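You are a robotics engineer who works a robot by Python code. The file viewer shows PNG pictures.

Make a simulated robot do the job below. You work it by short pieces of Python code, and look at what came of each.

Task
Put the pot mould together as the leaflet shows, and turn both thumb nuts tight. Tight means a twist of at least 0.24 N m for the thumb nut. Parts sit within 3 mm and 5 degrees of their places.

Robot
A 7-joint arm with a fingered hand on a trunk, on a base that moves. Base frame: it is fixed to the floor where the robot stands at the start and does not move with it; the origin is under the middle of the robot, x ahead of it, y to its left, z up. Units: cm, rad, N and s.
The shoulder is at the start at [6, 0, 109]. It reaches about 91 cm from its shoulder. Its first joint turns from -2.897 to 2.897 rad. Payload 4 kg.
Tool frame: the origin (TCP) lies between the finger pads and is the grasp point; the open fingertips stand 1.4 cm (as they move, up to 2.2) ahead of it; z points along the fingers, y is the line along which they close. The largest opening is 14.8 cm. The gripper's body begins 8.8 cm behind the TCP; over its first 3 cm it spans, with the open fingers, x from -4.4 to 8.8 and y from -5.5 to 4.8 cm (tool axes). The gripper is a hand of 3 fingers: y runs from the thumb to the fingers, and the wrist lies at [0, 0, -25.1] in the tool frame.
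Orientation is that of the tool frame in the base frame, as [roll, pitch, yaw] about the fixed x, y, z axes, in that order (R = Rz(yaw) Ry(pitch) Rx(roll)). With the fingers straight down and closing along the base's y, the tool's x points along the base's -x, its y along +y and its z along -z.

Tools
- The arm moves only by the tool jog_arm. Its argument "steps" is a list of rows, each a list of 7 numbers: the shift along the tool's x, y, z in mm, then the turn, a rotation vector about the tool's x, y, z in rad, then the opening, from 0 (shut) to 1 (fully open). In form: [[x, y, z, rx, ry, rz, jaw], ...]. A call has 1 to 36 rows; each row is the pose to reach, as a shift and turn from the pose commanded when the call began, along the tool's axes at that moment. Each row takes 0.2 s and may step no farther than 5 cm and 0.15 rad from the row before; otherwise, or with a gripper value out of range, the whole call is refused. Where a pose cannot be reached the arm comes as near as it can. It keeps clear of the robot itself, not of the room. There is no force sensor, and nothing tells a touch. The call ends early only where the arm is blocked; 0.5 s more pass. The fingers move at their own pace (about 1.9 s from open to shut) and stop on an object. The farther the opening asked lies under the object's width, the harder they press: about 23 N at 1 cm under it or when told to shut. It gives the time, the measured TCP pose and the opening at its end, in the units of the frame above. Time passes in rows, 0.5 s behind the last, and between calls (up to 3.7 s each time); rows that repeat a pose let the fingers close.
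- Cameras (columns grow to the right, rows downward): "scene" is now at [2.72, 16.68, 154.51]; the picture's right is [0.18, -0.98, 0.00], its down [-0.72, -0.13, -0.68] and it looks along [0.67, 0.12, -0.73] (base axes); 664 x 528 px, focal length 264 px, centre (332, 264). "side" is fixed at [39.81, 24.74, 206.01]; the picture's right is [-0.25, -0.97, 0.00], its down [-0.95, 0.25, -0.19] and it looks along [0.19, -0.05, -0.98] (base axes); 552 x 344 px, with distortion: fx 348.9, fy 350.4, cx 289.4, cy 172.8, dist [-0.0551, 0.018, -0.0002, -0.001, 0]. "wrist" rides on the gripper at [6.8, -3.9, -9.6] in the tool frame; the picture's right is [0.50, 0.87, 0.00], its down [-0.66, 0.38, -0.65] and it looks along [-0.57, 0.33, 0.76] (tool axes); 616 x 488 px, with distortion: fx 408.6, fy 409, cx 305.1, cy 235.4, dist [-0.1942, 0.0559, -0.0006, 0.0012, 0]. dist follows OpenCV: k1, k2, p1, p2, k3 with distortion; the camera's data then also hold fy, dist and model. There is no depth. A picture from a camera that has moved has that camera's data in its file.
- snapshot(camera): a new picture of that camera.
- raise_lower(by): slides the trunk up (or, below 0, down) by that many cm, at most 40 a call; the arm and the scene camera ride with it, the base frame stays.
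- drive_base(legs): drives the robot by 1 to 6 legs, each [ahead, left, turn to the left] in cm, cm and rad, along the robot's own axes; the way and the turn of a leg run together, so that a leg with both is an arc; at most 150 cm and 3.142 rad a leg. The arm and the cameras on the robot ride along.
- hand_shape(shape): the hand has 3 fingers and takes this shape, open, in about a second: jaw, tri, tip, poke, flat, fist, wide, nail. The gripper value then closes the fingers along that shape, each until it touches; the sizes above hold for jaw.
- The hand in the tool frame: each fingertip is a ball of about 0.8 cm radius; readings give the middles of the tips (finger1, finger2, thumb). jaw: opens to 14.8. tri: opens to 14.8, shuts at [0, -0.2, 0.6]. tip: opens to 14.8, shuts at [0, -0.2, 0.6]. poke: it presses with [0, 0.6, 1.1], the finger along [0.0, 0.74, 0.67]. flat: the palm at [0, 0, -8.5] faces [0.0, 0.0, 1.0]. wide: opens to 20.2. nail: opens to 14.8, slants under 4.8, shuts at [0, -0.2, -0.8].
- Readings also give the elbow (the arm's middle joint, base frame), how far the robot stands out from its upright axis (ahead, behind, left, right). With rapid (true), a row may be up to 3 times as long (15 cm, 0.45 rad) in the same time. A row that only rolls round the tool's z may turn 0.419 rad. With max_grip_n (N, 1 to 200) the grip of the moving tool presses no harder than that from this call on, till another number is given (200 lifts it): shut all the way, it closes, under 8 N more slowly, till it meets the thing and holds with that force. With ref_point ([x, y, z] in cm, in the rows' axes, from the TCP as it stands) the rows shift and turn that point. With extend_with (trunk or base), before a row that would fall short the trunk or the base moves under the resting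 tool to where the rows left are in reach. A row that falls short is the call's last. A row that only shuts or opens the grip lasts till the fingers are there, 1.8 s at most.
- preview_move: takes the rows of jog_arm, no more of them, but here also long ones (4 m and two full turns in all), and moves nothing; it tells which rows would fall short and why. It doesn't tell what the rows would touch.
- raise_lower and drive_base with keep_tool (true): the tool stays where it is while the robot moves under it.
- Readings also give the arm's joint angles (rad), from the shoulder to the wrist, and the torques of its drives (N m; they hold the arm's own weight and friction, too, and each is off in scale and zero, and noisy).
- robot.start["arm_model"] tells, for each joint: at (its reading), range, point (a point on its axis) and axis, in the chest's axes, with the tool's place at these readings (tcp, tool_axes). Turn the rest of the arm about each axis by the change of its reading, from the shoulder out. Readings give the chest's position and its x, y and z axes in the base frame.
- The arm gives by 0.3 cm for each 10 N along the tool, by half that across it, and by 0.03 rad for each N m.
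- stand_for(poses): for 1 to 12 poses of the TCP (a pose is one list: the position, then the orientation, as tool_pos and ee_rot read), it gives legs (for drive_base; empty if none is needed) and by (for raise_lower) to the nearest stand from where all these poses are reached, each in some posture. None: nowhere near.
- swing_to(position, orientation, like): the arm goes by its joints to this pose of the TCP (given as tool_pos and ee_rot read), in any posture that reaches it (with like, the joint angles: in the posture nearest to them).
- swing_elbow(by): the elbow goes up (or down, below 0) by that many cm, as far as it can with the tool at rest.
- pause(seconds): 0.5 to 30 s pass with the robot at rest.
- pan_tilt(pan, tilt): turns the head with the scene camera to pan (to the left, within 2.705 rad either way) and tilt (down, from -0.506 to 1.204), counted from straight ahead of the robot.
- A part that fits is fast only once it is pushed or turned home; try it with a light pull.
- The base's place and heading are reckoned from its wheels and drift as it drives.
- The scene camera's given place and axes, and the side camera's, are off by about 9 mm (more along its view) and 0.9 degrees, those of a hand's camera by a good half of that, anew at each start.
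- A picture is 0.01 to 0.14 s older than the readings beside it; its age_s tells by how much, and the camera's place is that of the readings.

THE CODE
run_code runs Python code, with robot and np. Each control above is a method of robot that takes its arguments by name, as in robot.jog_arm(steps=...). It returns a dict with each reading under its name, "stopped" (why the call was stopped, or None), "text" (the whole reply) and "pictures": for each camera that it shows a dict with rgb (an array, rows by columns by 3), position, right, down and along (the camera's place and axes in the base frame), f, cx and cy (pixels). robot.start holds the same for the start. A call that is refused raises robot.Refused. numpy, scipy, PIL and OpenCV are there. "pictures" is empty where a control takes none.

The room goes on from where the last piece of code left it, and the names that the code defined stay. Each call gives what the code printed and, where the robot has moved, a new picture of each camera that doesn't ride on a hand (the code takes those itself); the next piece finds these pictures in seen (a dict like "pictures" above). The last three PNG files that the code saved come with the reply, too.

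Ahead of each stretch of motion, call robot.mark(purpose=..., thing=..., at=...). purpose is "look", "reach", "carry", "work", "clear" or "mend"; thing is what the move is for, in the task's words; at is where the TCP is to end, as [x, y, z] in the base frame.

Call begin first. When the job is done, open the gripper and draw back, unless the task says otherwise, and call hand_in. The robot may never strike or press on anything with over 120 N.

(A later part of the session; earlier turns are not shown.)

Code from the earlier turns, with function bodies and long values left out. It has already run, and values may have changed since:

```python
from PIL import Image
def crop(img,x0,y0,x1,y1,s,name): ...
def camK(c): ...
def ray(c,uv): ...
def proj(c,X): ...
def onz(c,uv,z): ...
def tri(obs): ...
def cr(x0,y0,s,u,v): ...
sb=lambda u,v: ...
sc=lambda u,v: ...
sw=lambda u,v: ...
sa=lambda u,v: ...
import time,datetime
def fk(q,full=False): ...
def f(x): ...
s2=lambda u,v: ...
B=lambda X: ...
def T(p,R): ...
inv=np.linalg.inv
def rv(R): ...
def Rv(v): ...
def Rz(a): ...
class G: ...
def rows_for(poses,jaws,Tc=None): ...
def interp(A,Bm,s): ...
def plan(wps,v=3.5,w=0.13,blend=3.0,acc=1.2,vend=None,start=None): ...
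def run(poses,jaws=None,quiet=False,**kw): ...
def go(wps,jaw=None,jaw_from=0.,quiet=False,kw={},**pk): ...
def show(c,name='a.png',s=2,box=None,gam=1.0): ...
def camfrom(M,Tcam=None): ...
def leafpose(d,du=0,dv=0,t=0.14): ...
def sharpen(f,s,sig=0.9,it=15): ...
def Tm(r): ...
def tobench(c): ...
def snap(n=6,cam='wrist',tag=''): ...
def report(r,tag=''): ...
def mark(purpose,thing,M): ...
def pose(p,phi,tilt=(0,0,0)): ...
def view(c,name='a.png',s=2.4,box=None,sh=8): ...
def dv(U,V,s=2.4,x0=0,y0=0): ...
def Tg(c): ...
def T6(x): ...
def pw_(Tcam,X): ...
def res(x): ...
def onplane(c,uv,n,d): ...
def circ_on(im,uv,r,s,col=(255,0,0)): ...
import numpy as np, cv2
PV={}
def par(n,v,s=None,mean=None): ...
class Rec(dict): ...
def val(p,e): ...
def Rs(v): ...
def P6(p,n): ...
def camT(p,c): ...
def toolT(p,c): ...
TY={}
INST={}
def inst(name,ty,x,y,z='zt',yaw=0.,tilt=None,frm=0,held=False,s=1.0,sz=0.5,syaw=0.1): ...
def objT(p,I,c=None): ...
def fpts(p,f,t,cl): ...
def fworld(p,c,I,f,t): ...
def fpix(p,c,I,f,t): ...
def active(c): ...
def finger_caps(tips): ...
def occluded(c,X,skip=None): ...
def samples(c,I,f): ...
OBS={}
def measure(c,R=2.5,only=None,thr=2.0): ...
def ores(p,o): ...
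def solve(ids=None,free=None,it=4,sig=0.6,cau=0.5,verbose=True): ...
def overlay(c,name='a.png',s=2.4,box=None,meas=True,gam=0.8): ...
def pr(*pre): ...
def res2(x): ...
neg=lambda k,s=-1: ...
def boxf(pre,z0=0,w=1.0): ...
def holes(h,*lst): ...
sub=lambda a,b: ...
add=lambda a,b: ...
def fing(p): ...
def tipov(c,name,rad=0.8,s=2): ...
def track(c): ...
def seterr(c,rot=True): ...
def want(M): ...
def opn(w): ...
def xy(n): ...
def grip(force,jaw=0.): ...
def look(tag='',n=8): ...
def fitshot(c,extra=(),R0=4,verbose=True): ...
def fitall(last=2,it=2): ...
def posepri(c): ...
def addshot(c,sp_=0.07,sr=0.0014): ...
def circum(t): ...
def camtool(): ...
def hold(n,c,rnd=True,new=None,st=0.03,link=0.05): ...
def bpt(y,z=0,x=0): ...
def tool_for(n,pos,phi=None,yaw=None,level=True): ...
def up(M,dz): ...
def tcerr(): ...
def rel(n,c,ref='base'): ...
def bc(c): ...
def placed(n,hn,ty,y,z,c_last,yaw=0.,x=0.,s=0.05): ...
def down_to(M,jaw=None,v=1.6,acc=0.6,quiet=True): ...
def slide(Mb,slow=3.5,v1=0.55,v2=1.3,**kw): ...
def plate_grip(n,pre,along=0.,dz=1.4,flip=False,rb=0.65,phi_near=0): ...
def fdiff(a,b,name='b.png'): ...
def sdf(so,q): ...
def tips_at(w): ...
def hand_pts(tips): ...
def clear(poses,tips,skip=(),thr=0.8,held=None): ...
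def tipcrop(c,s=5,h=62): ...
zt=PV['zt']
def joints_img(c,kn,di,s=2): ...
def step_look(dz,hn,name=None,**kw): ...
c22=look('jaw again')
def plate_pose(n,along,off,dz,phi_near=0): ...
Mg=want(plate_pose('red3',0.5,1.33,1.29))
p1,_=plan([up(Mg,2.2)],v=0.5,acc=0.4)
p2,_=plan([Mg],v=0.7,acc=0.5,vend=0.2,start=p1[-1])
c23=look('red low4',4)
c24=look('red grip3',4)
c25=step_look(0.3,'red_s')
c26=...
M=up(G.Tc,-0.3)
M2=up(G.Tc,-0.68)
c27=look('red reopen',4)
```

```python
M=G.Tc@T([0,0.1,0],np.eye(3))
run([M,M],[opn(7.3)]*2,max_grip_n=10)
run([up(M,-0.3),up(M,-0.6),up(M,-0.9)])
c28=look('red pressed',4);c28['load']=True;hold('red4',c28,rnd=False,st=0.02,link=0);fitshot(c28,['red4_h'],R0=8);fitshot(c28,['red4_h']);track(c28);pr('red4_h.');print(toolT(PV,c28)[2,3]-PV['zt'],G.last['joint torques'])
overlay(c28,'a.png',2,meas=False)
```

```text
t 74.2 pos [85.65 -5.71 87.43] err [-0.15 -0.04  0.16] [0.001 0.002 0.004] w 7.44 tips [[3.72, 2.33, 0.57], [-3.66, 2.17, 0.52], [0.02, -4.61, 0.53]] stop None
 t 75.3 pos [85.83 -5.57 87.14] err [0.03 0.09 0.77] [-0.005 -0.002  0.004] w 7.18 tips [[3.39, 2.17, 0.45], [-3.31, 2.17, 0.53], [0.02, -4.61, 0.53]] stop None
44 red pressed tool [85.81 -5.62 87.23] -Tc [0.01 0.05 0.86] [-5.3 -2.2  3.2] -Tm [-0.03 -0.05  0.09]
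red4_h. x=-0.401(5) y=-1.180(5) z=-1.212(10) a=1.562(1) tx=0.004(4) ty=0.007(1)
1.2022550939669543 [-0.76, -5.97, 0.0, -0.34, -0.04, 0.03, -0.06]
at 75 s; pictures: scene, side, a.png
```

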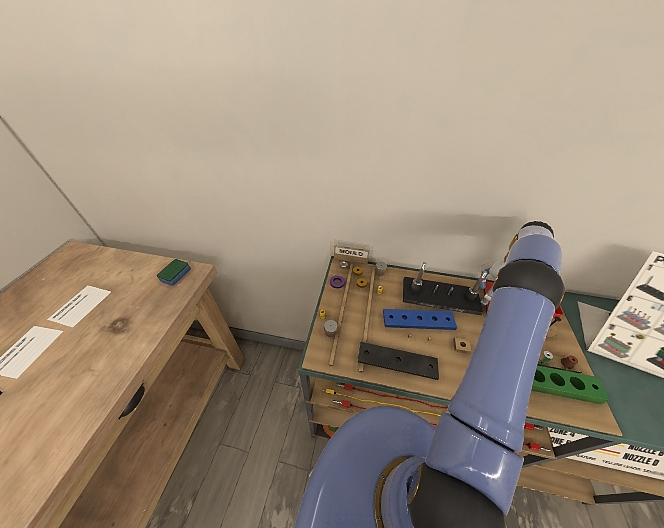

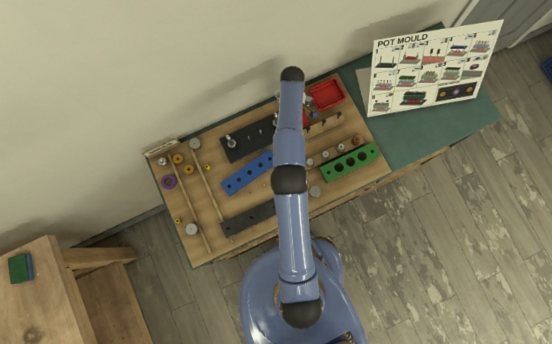

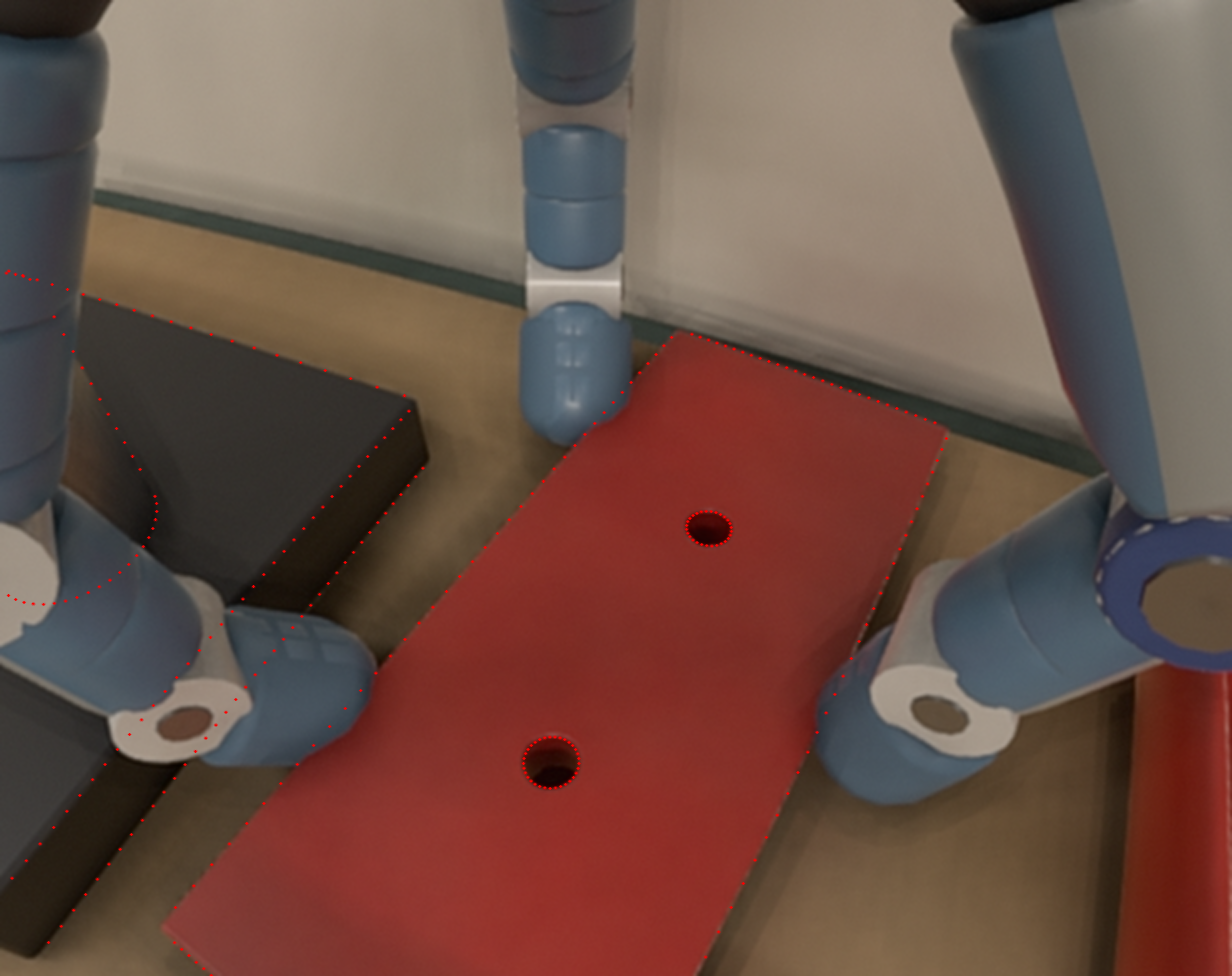

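```python
M=G.Tc.copy()
run([up(M,0.25),up(M,0.5),up(M,0.7)],quiet=True)
c29=step_look(0.25,'red_s')
if G.last['grip_width']>6.9:
    c30=step_look(0.25,'red_s');view(c30,'a.png',1.6)
    if G.last['grip_width']>6.9 and PV['red_s%d.z'%c30['id']]>-1.42:
        c31=step_look(0.3,'red_s');view(c31,'b.png',1.6)
```

```text
t 76.9 pos [85.82 -5.6  87.37] err [0.02 0.06 0.05] [-0.001  0.     0.003] w 7.33 tips [[3.62, 2.27, 0.46], [-3.6, 2.19, 0.67], [0.0, -4.61, 0.6]] stop None
  tool h 1.34 part h 0.04 in hand [-0.425 -1.192 -1.305  1.565  0.     0.003] [-0.25, -14.06, -0.41, -6.98, -0.06, -0.15, -0.11]
 t 78.2 pos [85.81 -5.66 87.63] err [0.01 0.   0.06] [-0.001  0.002  0.003] w 7.33 tips [[3.69, 2.33, 0.58], [-3.63, 2.27, 0.55], [0.06, -4.54, 0.57]] stop None
  tool h 1.59 part h 0.14 in hand [-0.422 -1.127 -1.446  1.562 -0.017 -0.017] [-0.34, -15.93, -1.01, -8.98, -0.2, -0.08, -0.07]
at 78 s; pictures: scene, side, a.png
```

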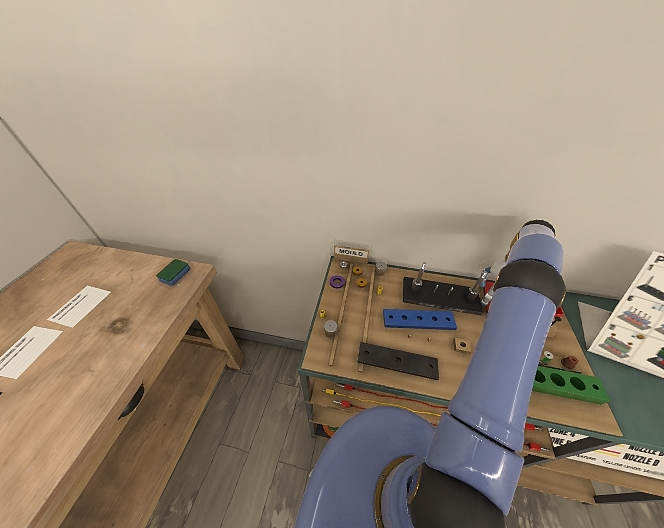

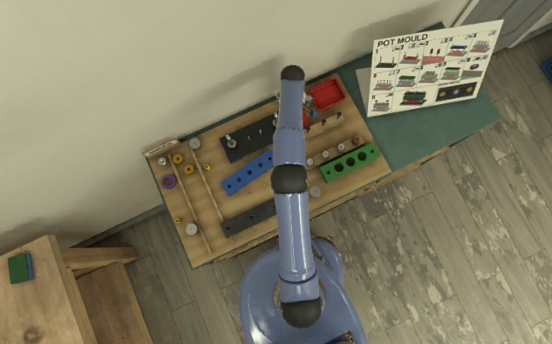

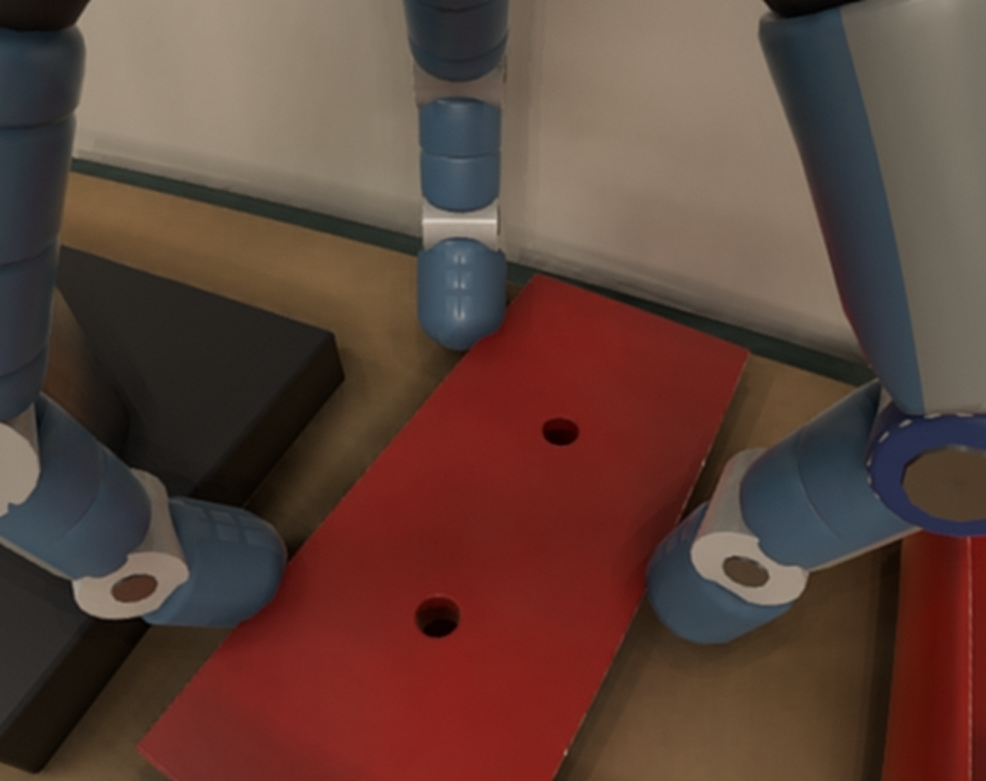

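```python
M=G.Tc.copy()
run([up(M,-0.3),up(M,-0.6),up(M,-0.75)],quiet=True)
M=up(M,-0.5)
run([M]*8,[opn(6.6)]*8,max_grip_n=15)
def fang(t): return [(round(float(np.hypot(*a[:2])),2),round(float(np.degrees(np.arctan2(a[1],abs(a[0])))),1)) for a in np.array(t)]
print(fang(G.last['fingertips']))
c32=step_look(0.0,'red_s');print(fang(G.last['fingertips']));view(c32,'a.png',1.6)
```

```text
t 81.5 pos [85.89 -5.46 87.3 ] err [0.09 0.2  0.23] [-0.    -0.004 -0.003] w 6.97 tips [[3.25, 2.06, 0.53], [-3.26, 2.11, 0.46], [0.06, -4.54, 0.57]] stop None
[(3.85, 32.4), (3.88, 32.9), (4.54, -89.2)]
 t 81.8 pos [85.89 -5.45 87.3 ] err [0.09 0.21 0.23] [-0.    -0.004 -0.003] w 6.97 tips [[3.25, 2.06, 0.53], [-3.26, 2.11, 0.46], [0.06, -4.54, 0.57]] stop None
  tool h 1.25 part h 0.00 in hand [-0.444 -1.223 -1.239  1.577 -0.004  0.007] [0.7, -12.8, -1.65, -6.35, -0.63, -0.13, -0.06]
[(3.85, 32.4), (3.88, 32.9), (4.54, -89.2)]
at 82 s; pictures: scene, side, a.png
```

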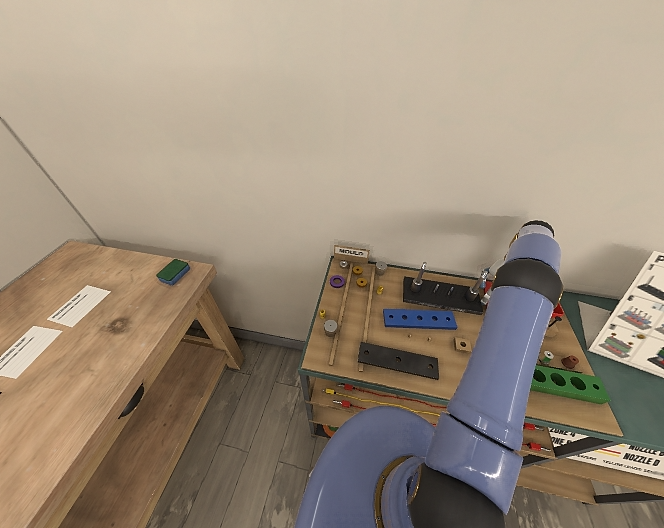

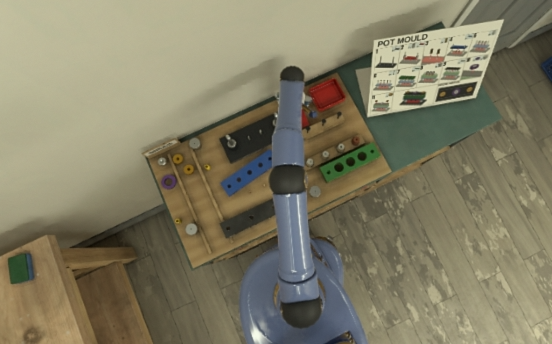

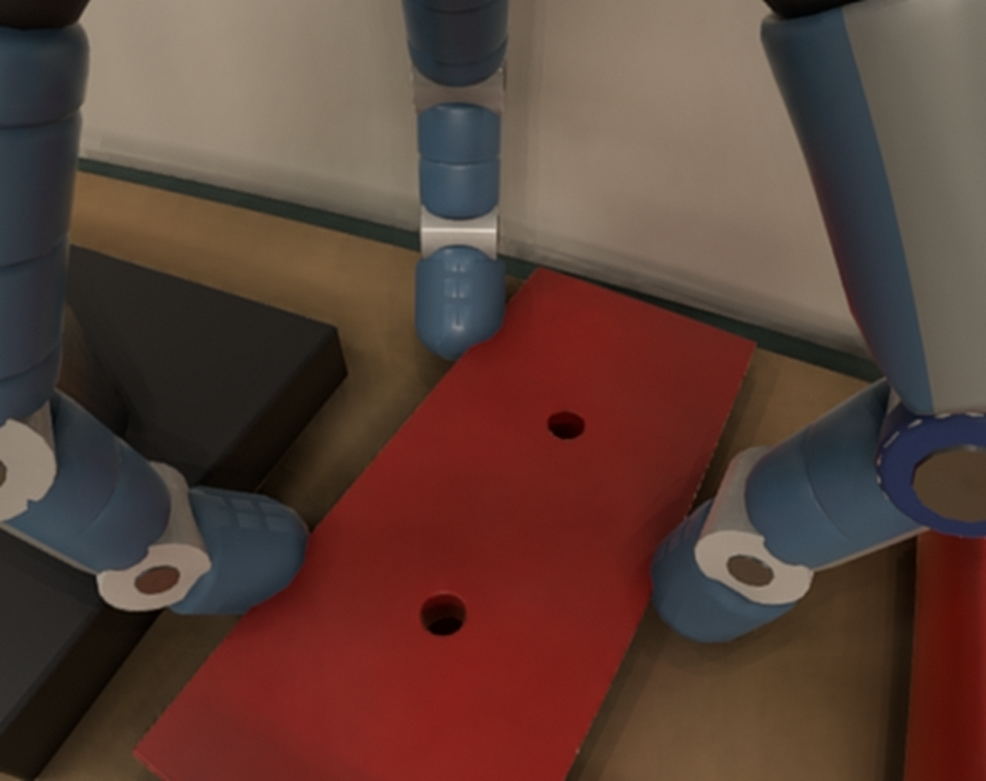

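```python
for dz in (0.25,0.25,0.3,0.4):
    c=step_look(dz,'red_s');print(fang(G.last['fingertips']))
    if G.last['grip_width']<6.6 or PV['red_s%d.z'%c['id']]<-1.5: break
view(c,'a.png',1.6)
```

```text
t 82.3 pos [85.87 -5.59 87.43] err [0.07 0.07 0.11] [-0.002 -0.002 -0.005] w 6.98 tips [[3.3, 2.04, 0.41], [-3.25, 2.13, 0.55], [0.06, -4.54, 0.57]] stop None
  tool h 1.34 part h 0.06 in hand [-0.448 -1.234 -1.285  1.574 -0.002  0.004] [0.01, -15.47, -1.29, -9.34, -0.26, -0.2, -0.06]
[(3.88, 31.7), (3.89, 33.2), (4.54, -89.2)]
 t 82.9 pos [85.76 -5.54 87.66] err [-0.04  0.13  0.09] [-0.    -0.002 -0.005] w 6.98 tips [[3.3, 2.04, 0.41], [-3.25, 2.13, 0.55], [0.06, -4.54, 0.57]] stop None
  tool h 1.59 part h 0.29 in hand [-0.445 -1.269 -1.3    1.574 -0.001  0.005] [-0.25, -16.02, -1.08, -9.8, -0.16, -0.05, -0.05]
[(3.88, 31.7), (3.89, 33.2), (4.54, -89.2)]
 t 83.5 pos [85.8  -5.59 87.99] err [0.   0.08 0.12] [-0.    -0.002 -0.005] w 6.98 tips [[3.3, 2.04, 0.41], [-3.25, 2.13, 0.55], [0.06, -4.54, 0.57]] stop None
  tool h 1.91 part h 0.62 in hand [-0.452 -1.275 -1.291  1.574 -0.005  0.007] [-0.27, -16.22, -1.08, -9.83, -0.17, -0.06, -0.08]
[(3.88, 31.7), (3.89, 33.2), (4.54, -89.2)]
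 t 84.1 pos [85.88 -5.49 88.33] err [0.08 0.17 0.06] [-0.002 -0.002 -0.005] w 6.98 tips [[3.3, 2.04, 0.41], [-3.25, 2.13, 0.55], [0.06, -4.54, 0.57]] stop None
  tool h 2.27 part h 0.95 in hand [-0.44  -1.265 -1.317  1.574  0.005  0.007] [-0.31, -15.84, -1.04, -9.83, -0.18, -0.03, -0.05]
[(3.88, 31.7), (3.89, 33.2), (4.54, -89.2)]
at 84 s; pictures: scene, side, a.png
```

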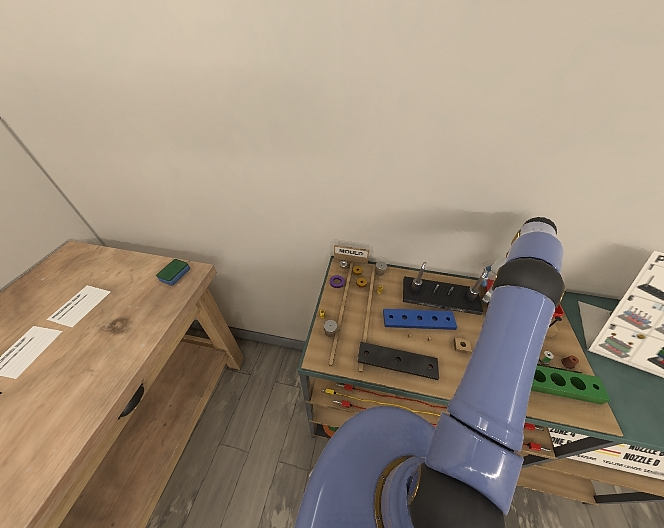

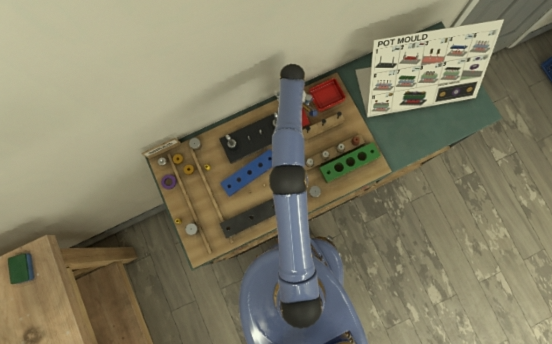

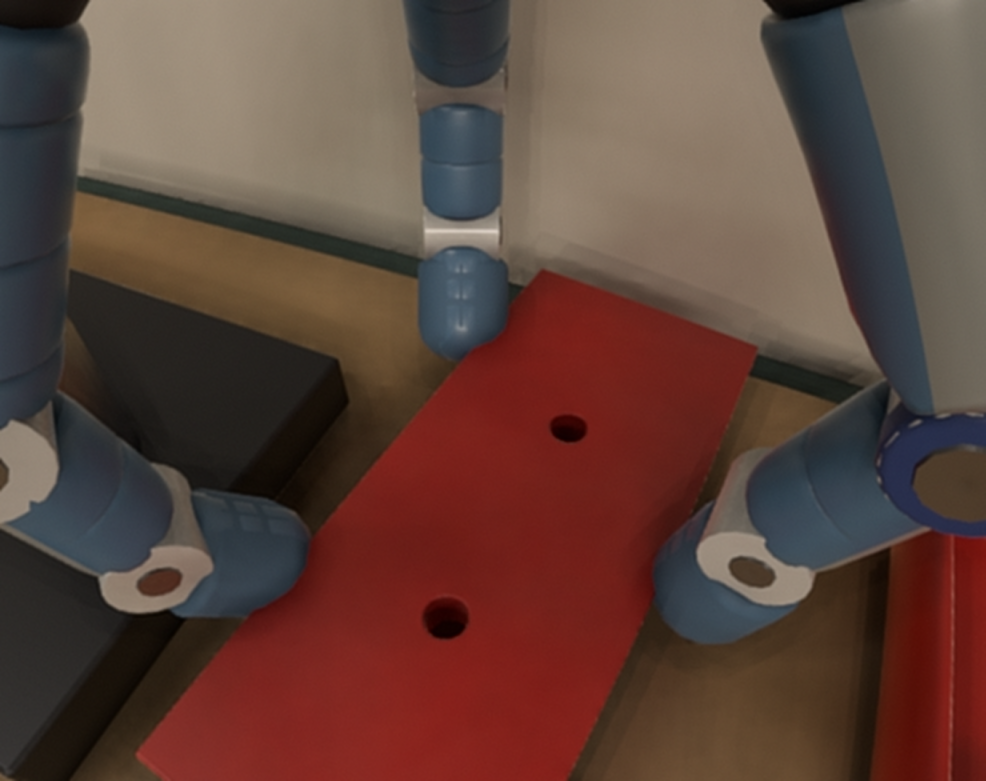

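```python
def shift_of(a,b,uv,h=22):
    u,v=int(uv[0]),int(uv[1]);A=a['f32'][v-h:v+h,u-h:u+h,0].astype(np.float32);Bq=b['f32'][v-h:v+h,u-h:u+h,0].astype(np.float32)
    Wm=np.eye(2,3,dtype=np.float32);cv2.findTransformECC(A,Bq,Wm,cv2.MOTION_TRANSLATION,(3,100,1e-6),None,3);return Wm[:,2]
last=[G.shots[i] for i in list(OBS)[-4:]]
for a_,b_ in zip(last[:-1],last[1:]): print(shift_of(a_,b_,dv(446,617,1.6)),shift_of(a_,b_,dv(568,428,1.6)))
hn='red_s%d'%c['id']
tcerr();ya=PV['base.a']
Mh=want(tool_for(hn,bpt(0,PV['B_h']+PV['B_hg']+0.8),yaw=ya,level=False))
M0=up(G.Tc,11.5);M0[0,3]-=0.8
M1_=interp(M0,Mh,0.25);M1_[2,3]=zt+17.3
M2_=Mh.copy();M2_[2,3]=zt+17.3
poses,_=plan([up(G.Tc,3),M0,M1_,M2_,Mh],v=2.2,w=0.12,acc=0.35,vend=0.35,blend=2.0)
clear([G.Tc]+poses,G.last['fingertips'],held=hn,thr=1.5,skip=('red4',));print(len(poses))
```

```text
[-1.327 -0.832] [-0.983 -0.771]
[-0.053 -0.027] [-0.037  0.021]
[-0.018  0.011] [-0.029  0.011]
clear {'f1tip-base': '0.99@0%', 'f1tip-base4': '1.38@41%', 'f1tip-table': '1.02@0%', 'f1-base': '0.92@0%', 'f2tip-table': '0.90@0%', 'f2-table': '1.46@0%', 'thtip-table': '0.87@0%', 'th-table': '1.44@0%', 'HELD-base1': '1.35@99%', 'HELD-base2': '1.46@99%', 'HELD-base3': '1.20@99%', 'HELD-base4': '1.23@76%', 'HELD-base5': '0.78@99%', 'HELD-base6': '0.75@99%', 'HELD-spcL': '0.86@99%', 'HELD-spcR': '0.66@99%', 'HELD-table': '0.88@0%'}
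28
at 84 s; pictures: none, as the robot has not moved
```

```python
mark('carry','red plate',Mh)
run(poses)
c33=look('red over pins');c33['load']=True;hold(hn,c33,rnd=False,new='red_p');fitshot(c33,['red_p']);fitall(1,2);track(c33);pr('red_p.','base.','F');Mr=rel('red_p',c33)
overlay(c33,'a.png',2,meas=False)
```

```text
t 89.9 pos [84.32  9.97 93.32] err [0.16 0.05 0.  ] [-0.001  0.002 -0.002] w 6.97 tips [[3.3, 2.04, 0.41], [-3.25, 2.13, 0.55], [0.06, -4.54, 0.57]] stop None
fit n 12783 median 0.18 px >1px 0.05
52 red over pins tool [84.29  9.97 93.35] -Tc [0.13 0.06 0.03] [-0.9  2.  -1.1] -Tm [-0.03  0.    0.03]
red_p. x=-0.441(22) y=-1.297(16) z=-1.330(59) a=1.573(1) tx=-0.004(5) ty=0.004(2)
base. x=82.975(21) y=10.437(19) a=-0.015(1)
F =2.259(3)
red_p in base [0.023 0.001 5.982] rot [0.003 0.006] yaw -0.0024
at 90 s; pictures: scene, side, a.png
```

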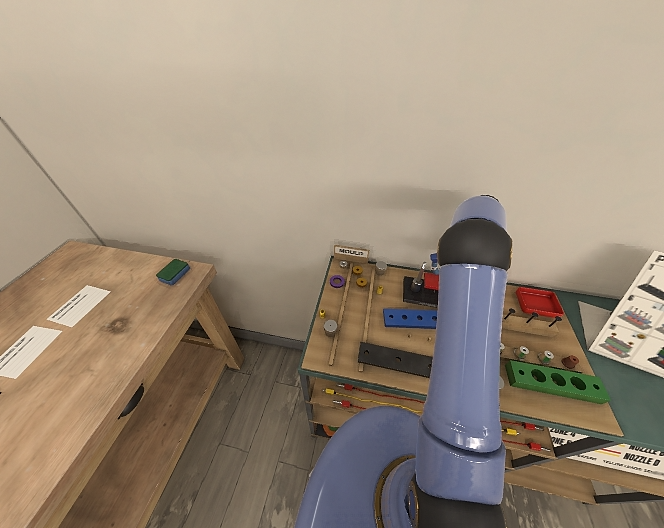

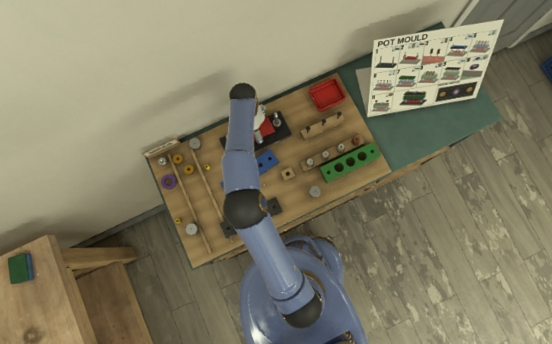

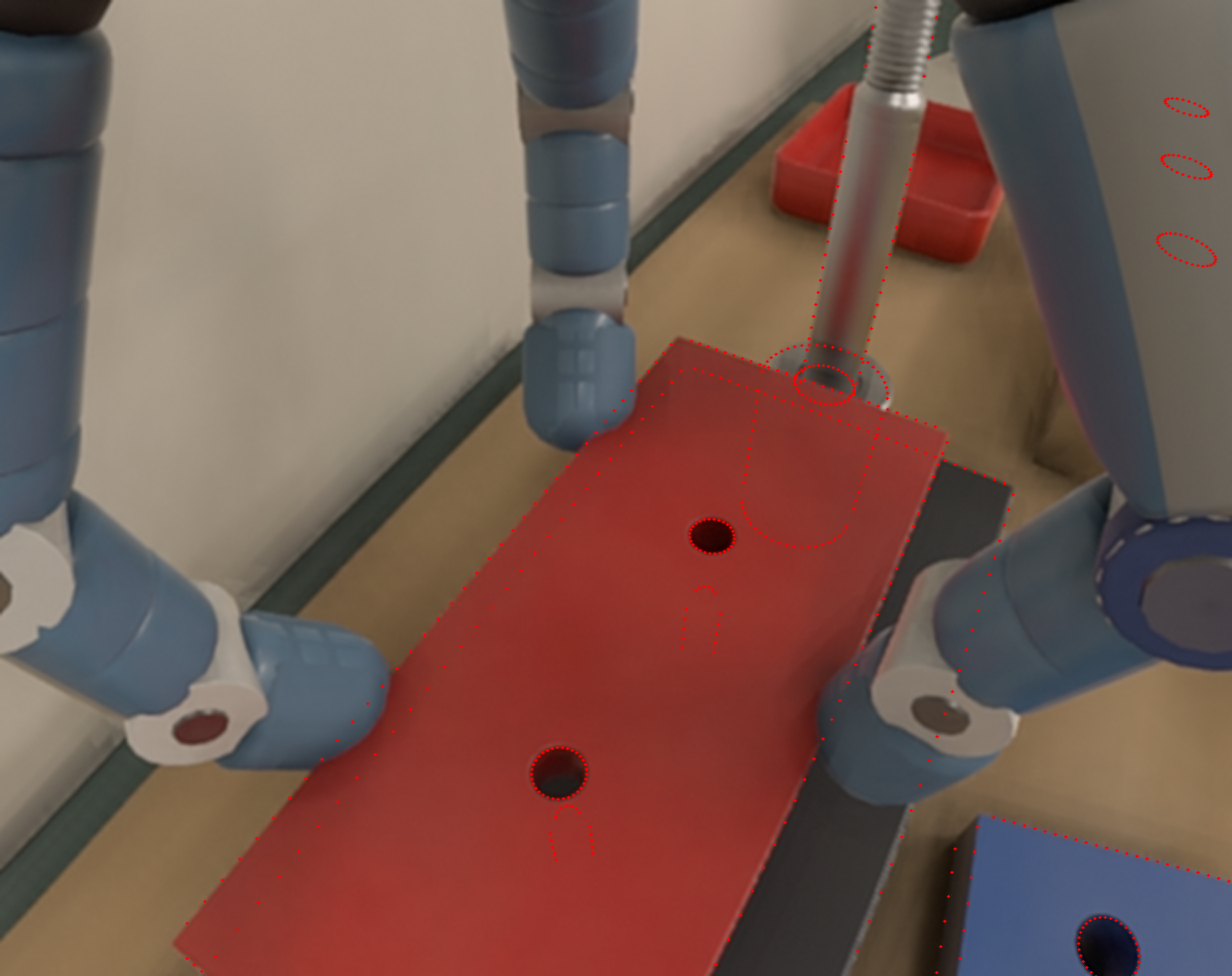

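```python
seterr(c33)
Mb=want(tool_for('red_p',bpt(0,PV['B_h']+PV['B_hg']-1.3),yaw=PV['base.a'],level=False))
slide(Mb,v1=0.3)
c34=look('red on pins',4);hold('red_p',c34,rnd=False,new='red_p2');fitshot(c34,['red_p2']);track(c34);pr('red_p2.');Mr=rel('red_p2',c34);print(G.last['joint torques'])
overlay(c34,'a.png',1.6,meas=False)
```

```text
t 91.8 pos [84.16  9.92 91.32] err [0.02 0.   0.07] [-0.002  0.004 -0.004] w 6.97 tips [[3.3, 2.04, 0.41], [-3.3, 2.02, 0.54], [-0.03, -4.72, 0.53]] stop None
53 red on pins tool [84.24  9.95 91.32] -Tc [0.1  0.03 0.07] [-1.6  3.2 -3.2] -Tm [0.08 0.03 0.  ]
red_p2. x=-0.453(10) y=-1.302(6) z=-1.322(15) a=1.570(1) tx=0.008(4) ty=0.001(2)
red_p2 in base [-0.031 -0.012  3.965] rot [ 0.    -0.007] yaw -0.0056
[-0.19, -14.37, -2.55, -8.22, -0.09, -0.12, -0.08]
at 92 s; pictures: scene, side, a.png
```

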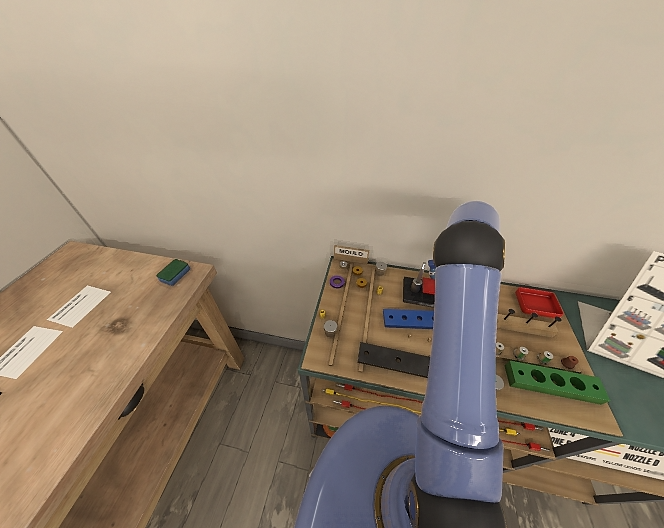

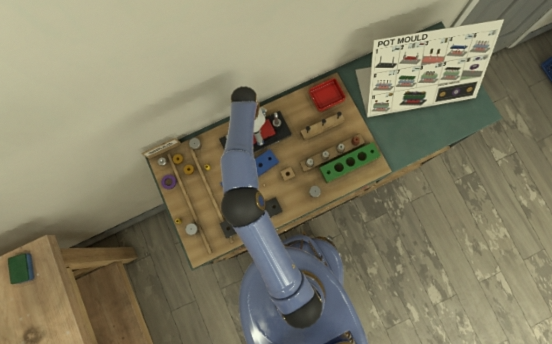

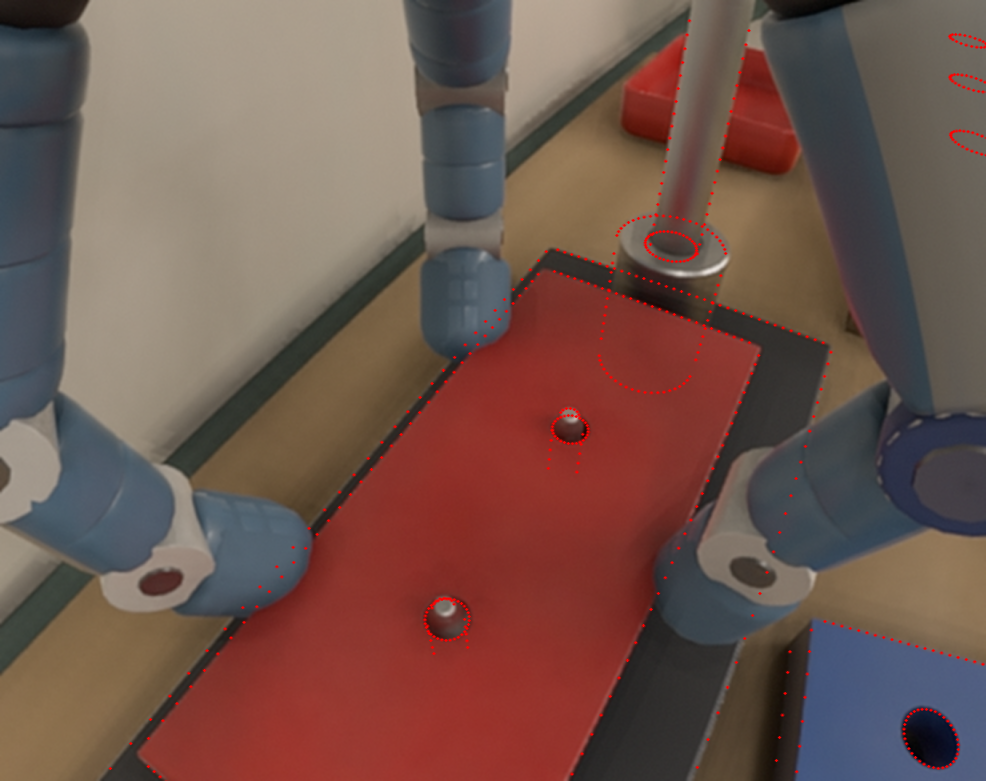

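```python
Mb=up(G.Tc,-(3.965-PV['B_h'])-0.03)
slide(Mb,v1=0.6)
print(G.last['joint torques'])
c35=look('red seated',4);hold('red_p2',c35,rnd=False,new='red_p3');fitshot(c35,['red_p3']);Mr=rel('red_p3',c35)
assert Mr[2,3]<PV['B_h']+0.2
mark('clear','red plate',up(G.Tc,14))
run([G.Tc.copy()],[opn(8.8)],quiet=True)
placed('redP','red_p3','red',0,'B_h',c35)
tcerr()
Mg=want(pose([*xy('sprA'),zt+PV['sg_h']+0.0],-91))
M0=up(G.Tc,14);M1_=Mg.copy();M1_[2,3]=M0[2,3];M1_[1,3]-=1.5
poses,pg=plan([M0,M1_,up(Mg,2.8)],v=3.2,acc=0.8,vend=0.6,blend=2.0)
clear([G.Tc]+poses[:6],tips_at(8.8),thr=1.0);clear(poses[6:]+[Mg],tips_at(3.6),thr=1.2)
mark('reach','spring',Mg)
run(poses,[G.jaw if p<0.3 else opn(3.4) for p in pg])
c36=look('sprA hover');fitshot(c36);fitall(1,2);track(c36);pr('sprA.','sg_','redP.');overlay(c36,'a.png',2,meas=False);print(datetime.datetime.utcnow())
```

```text
t 93.2 pos [84.33 10.07 88.91] err [0.19 0.15 0.24] [-0.002  0.001 -0.004] w 6.98 tips [[3.3, 2.04, 0.41], [-3.3, 2.02, 0.54], [-0.03, -4.72, 0.53]] stop None
[-0.06, -10.5, -1.73, -4.84, -0.35, 0.57, -0.03]
red_p3 in base [-0.04   0.027  1.626] rot [ 0.    -0.004] yaw -0.004
Traceback (most recent call last):
  File "code60", line 6, in <module>
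    assert Mr[2,3]<PV['B_h']+0.2
           ^^^^^^^^^^^^^^^^^^^^^
AssertionError
at 93 s; pictures: scene, side
```

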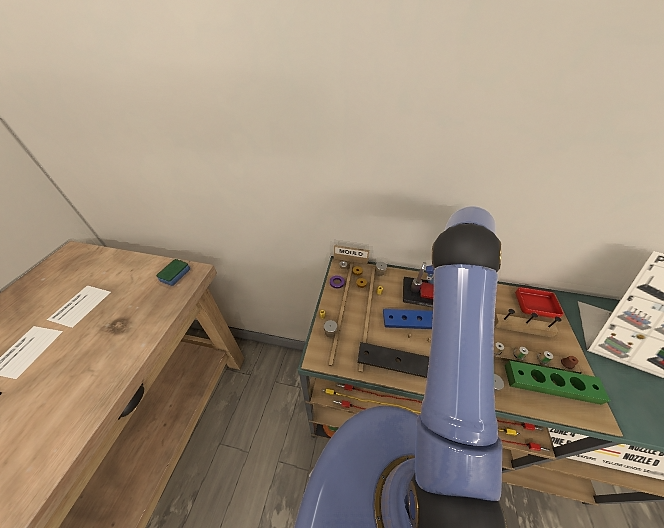

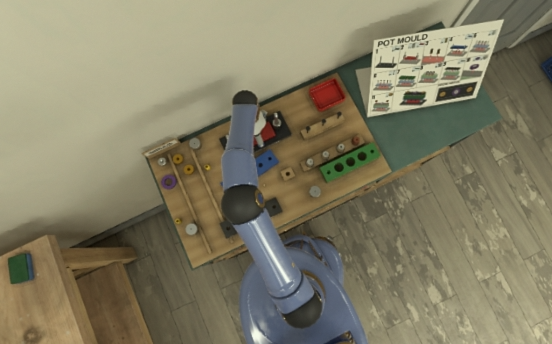

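```python
print(PV['B_h'],PV['B_W'],PV['B_L'])
c35['load']=True;posepri(c35)
for k,v in dict(B_h=1.6,B_W=9.62,B_L=23.85).items(): PV[k]=v
PV['B_ht']-=0.19;PV['B_hg']-=0.19
for i in list(OBS): measure(G.shots[i],2.5,only=['base','spcL','spcR'])
solve(it=2,cau=0.5)
for i in list(OBS): measure(G.shots[i],1.8,only=['base','spcL','spcR'])
solve(it=2,cau=0.4);pr('B_','base.','sp_','m','zt');rel('red_p3',c35)
overlay(c35,'a.png',2,meas=False);overlay(c22,'b.png',4,(0,150,300,488),gam=0.6)
```

```text
1.4115190999100597 9.938435686587153 23.923481470273497
fit n 13273 median 0.20 px >1px 0.06
fit n 13267 median 0.19 px >1px 0.04
B_ L=23.829(14) W=9.742(9) h=1.580(5) rp=0.603(2) hp=10.301(300) rt=0.483(6) ht=12.472(52) rg=0.308(6) hg=3.684(19) rtt=0.309(43) rgt=0.170(10)
base. x=82.978(17) y=10.424(16) a=-0.016(1)
sp_ r=1.393(3) ri=0.653(2) h=3.956(8)
m 0=-0.653(13) 1=0.409(40) 2=0.477(45) 3=-0.008(0) 4=0.001(1) 5=0.005(0)
zt =86.036(58)
red_p3 in base [-0.062  0.056  1.635] rot [-0.002 -0.003] yaw -0.0042
at 93 s; pictures: a.png, b.png
```

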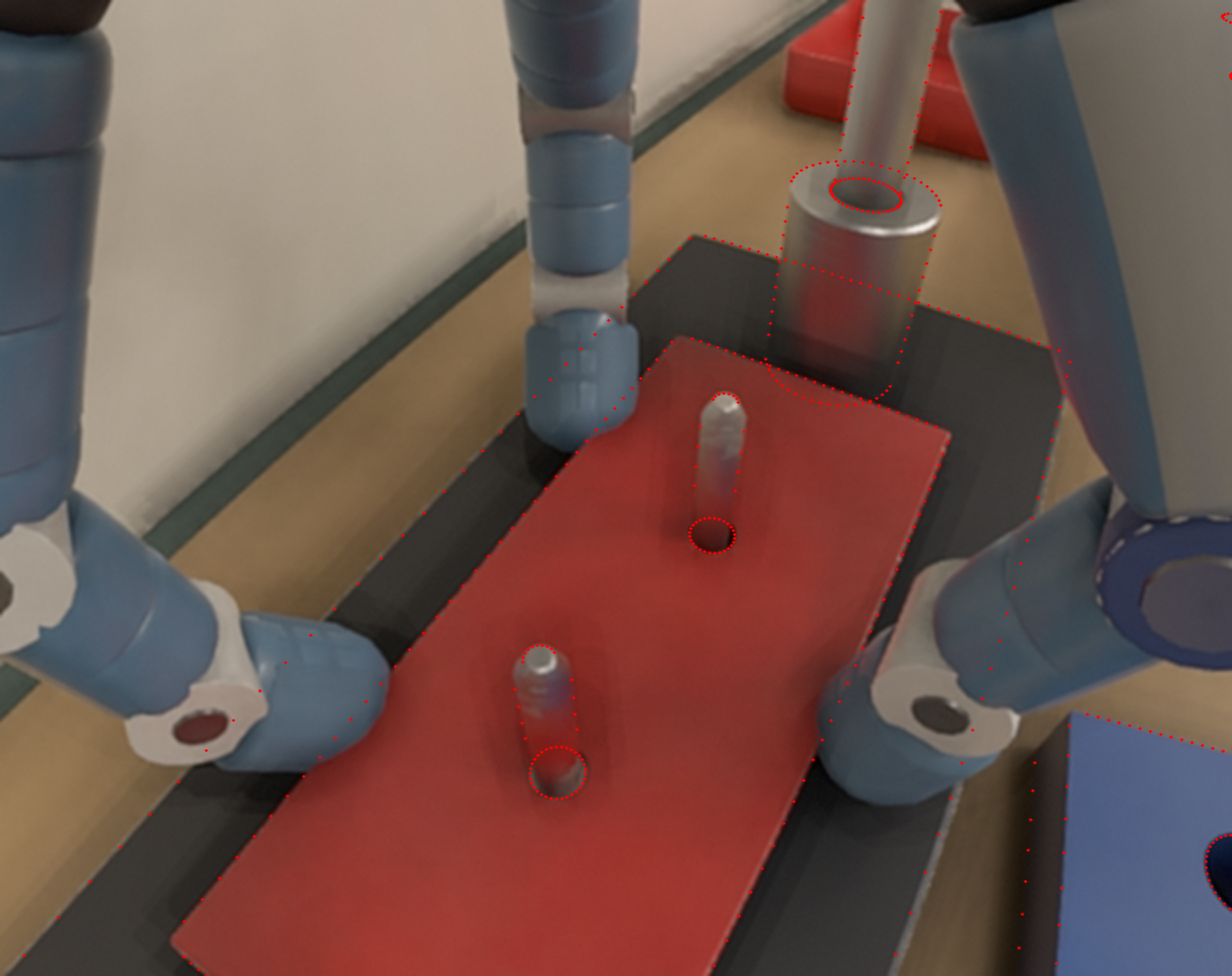

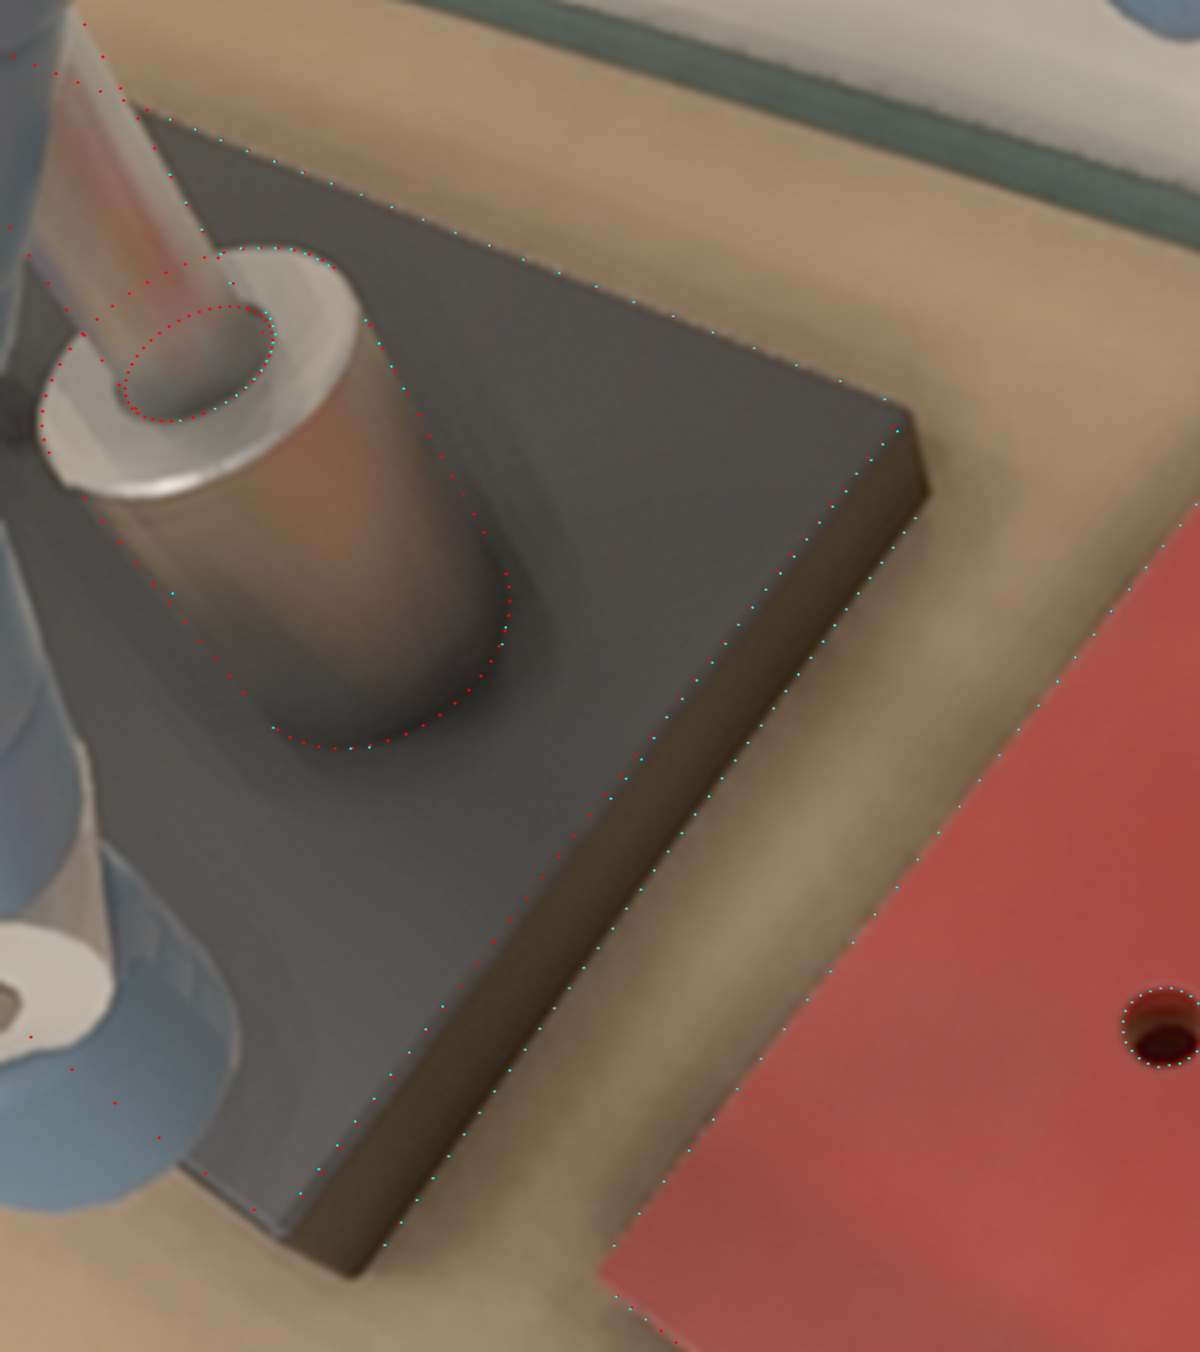

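```python
par('B_c',0.14,0.1);PV['B_W']=10.0;PV['B_L']=24.0;PV['B_h']=1.6
def boxc(pre):
    c_=pre+'_c';h=pre+'_h';out=[]
    hx=lambda s,k:(lambda p:s*(p[pre+'_W']/2-k*p[c_]));hy=lambda s,k:(lambda p:s*(p[pre+'_L']/2-k*p[c_]))
    cs=[(-1,-1),(1,-1),(1,1),(-1,1)];ns=[(0,-1,0),(1,0,0),(0,1,0),(-1,0,0)]
    for i in range(4):
        a,b=cs[i],cs[(i+1)%4];n=np.array(ns[i],float)
        out.append(('l',(hx(a[0],1),hy(a[1],1),h),(hx(b[0],1),hy(b[1],1),h),None,0.6))
        out.append(('l',(hx(a[0],0),hy(a[1],0),sub(h,c_)),(hx(b[0],0),hy(b[1],0),sub(h,c_)),(n+[0,0,1.15])/1.5,1.0))
        out.append(('l',(hx(a[0],0),hy(a[1],0),0.05),(hx(b[0],0),hy(b[1],0),0.05),ns[i],0.6))
    return out
TY['base']=boxc('B')+TY['base'][8:]
mark('clear','red plate',up(G.Tc,14))
run([up(G.Tc,0.15),up(G.Tc,0.2)],[G.jaw,opn(8.8)],quiet=True);run([G.Tc.copy()],quiet=True) if G.last['grip_width']<8.2 else None
placed('redP','red_p3','red',0,'B_h',c35)
tcerr()
Mg=want(pose([*xy('sprA'),zt+PV['sg_h']+0.0],-91))
M0=up(G.Tc,13.5);M1_=Mg.copy();M1_[2,3]=M0[2,3];M1_[1,3]-=1.5
poses,pg=plan([M0,M1_,up(Mg,2.8)],v=3.2,acc=0.8,vend=0.6,blend=2.0)
clear([G.Tc]+poses[:6],tips_at(8.8),thr=1.0);clear(poses[6:]+[Mg],tips_at(3.6),thr=1.2)
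mark('reach','spring',Mg)
run(poses,[G.jaw if p<0.3 else opn(3.4) for p in pg])
c36=look('sprA hover');fitshot(c36)
for i in list(OBS): measure(G.shots[i],1.6,only=['base'])
fitall(1,3); track(c36); pr('sprA.','sg_','redP.','B_','base.'); overlay(c36,'a.png',2,meas=False)
```

```text
clear {'f1tip-base': '-0.16@0%', 'f1tip-redP': '0.16@0%', 'f1-base': '0.42@0%', 'f1-redP': '0.15@0%', 'f2tip-base': '-0.17@0%', 'f2tip-redP': '0.16@0%', 'f2-base': '0.41@0%', 'f2-redP': '0.14@0%', 'thtip-base': '-0.18@0%', 'thtip-redP': '0.42@0%', 'th-base': '0.40@0%', 'th-redP': '0.46@0%'}
clear {'f1tip-sprA': '1.02@96%', 'f1tip-base2': '0.94@10%', 'f1-sprA': '1.19@98%', 'f2tip-sprA': '1.12@96%', 'f2tip-base2': '0.86@26%', 'thtip-sprA': '1.17@96%'}
 t 98.6 pos [80.47 30.14 91.65] err [0.04 0.01 0.05] [-0.001  0.004 -0.003] w 3.37 tips [[2.18, 1.33, 0.59], [-2.19, 1.18, 0.59], [-0.01, -2.43, 0.67]] stop None
fit n 14242 median 0.20 px >1px 0.04
55 sprA hover tool [80.55 30.18 91.67] -Tc [0.11 0.05 0.08] [-1.9  3.9 -3. ] -Tm [0.07 0.04 0.02]
sprA. x=80.476(22) y=30.195(19) a=-0.000(100)
sg_ r=0.697(10) h=2.843(27)
redP. x=-0.022(13) y=-0.072(30) a=-0.001(2)
B_ L=23.933(12) W=9.943(8) h=1.543(6) rp=0.605(2) hp=10.304(300) rt=0.484(6) ht=12.493(52) rg=0.309(6) hg=3.706(18) rtt=0.307(43) rgt=0.172(9) c=0.091(4)
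base. x=82.963(15) y=10.431(14) a=-0.015(1)
at 99 s; pictures: scene, side, a.png
```

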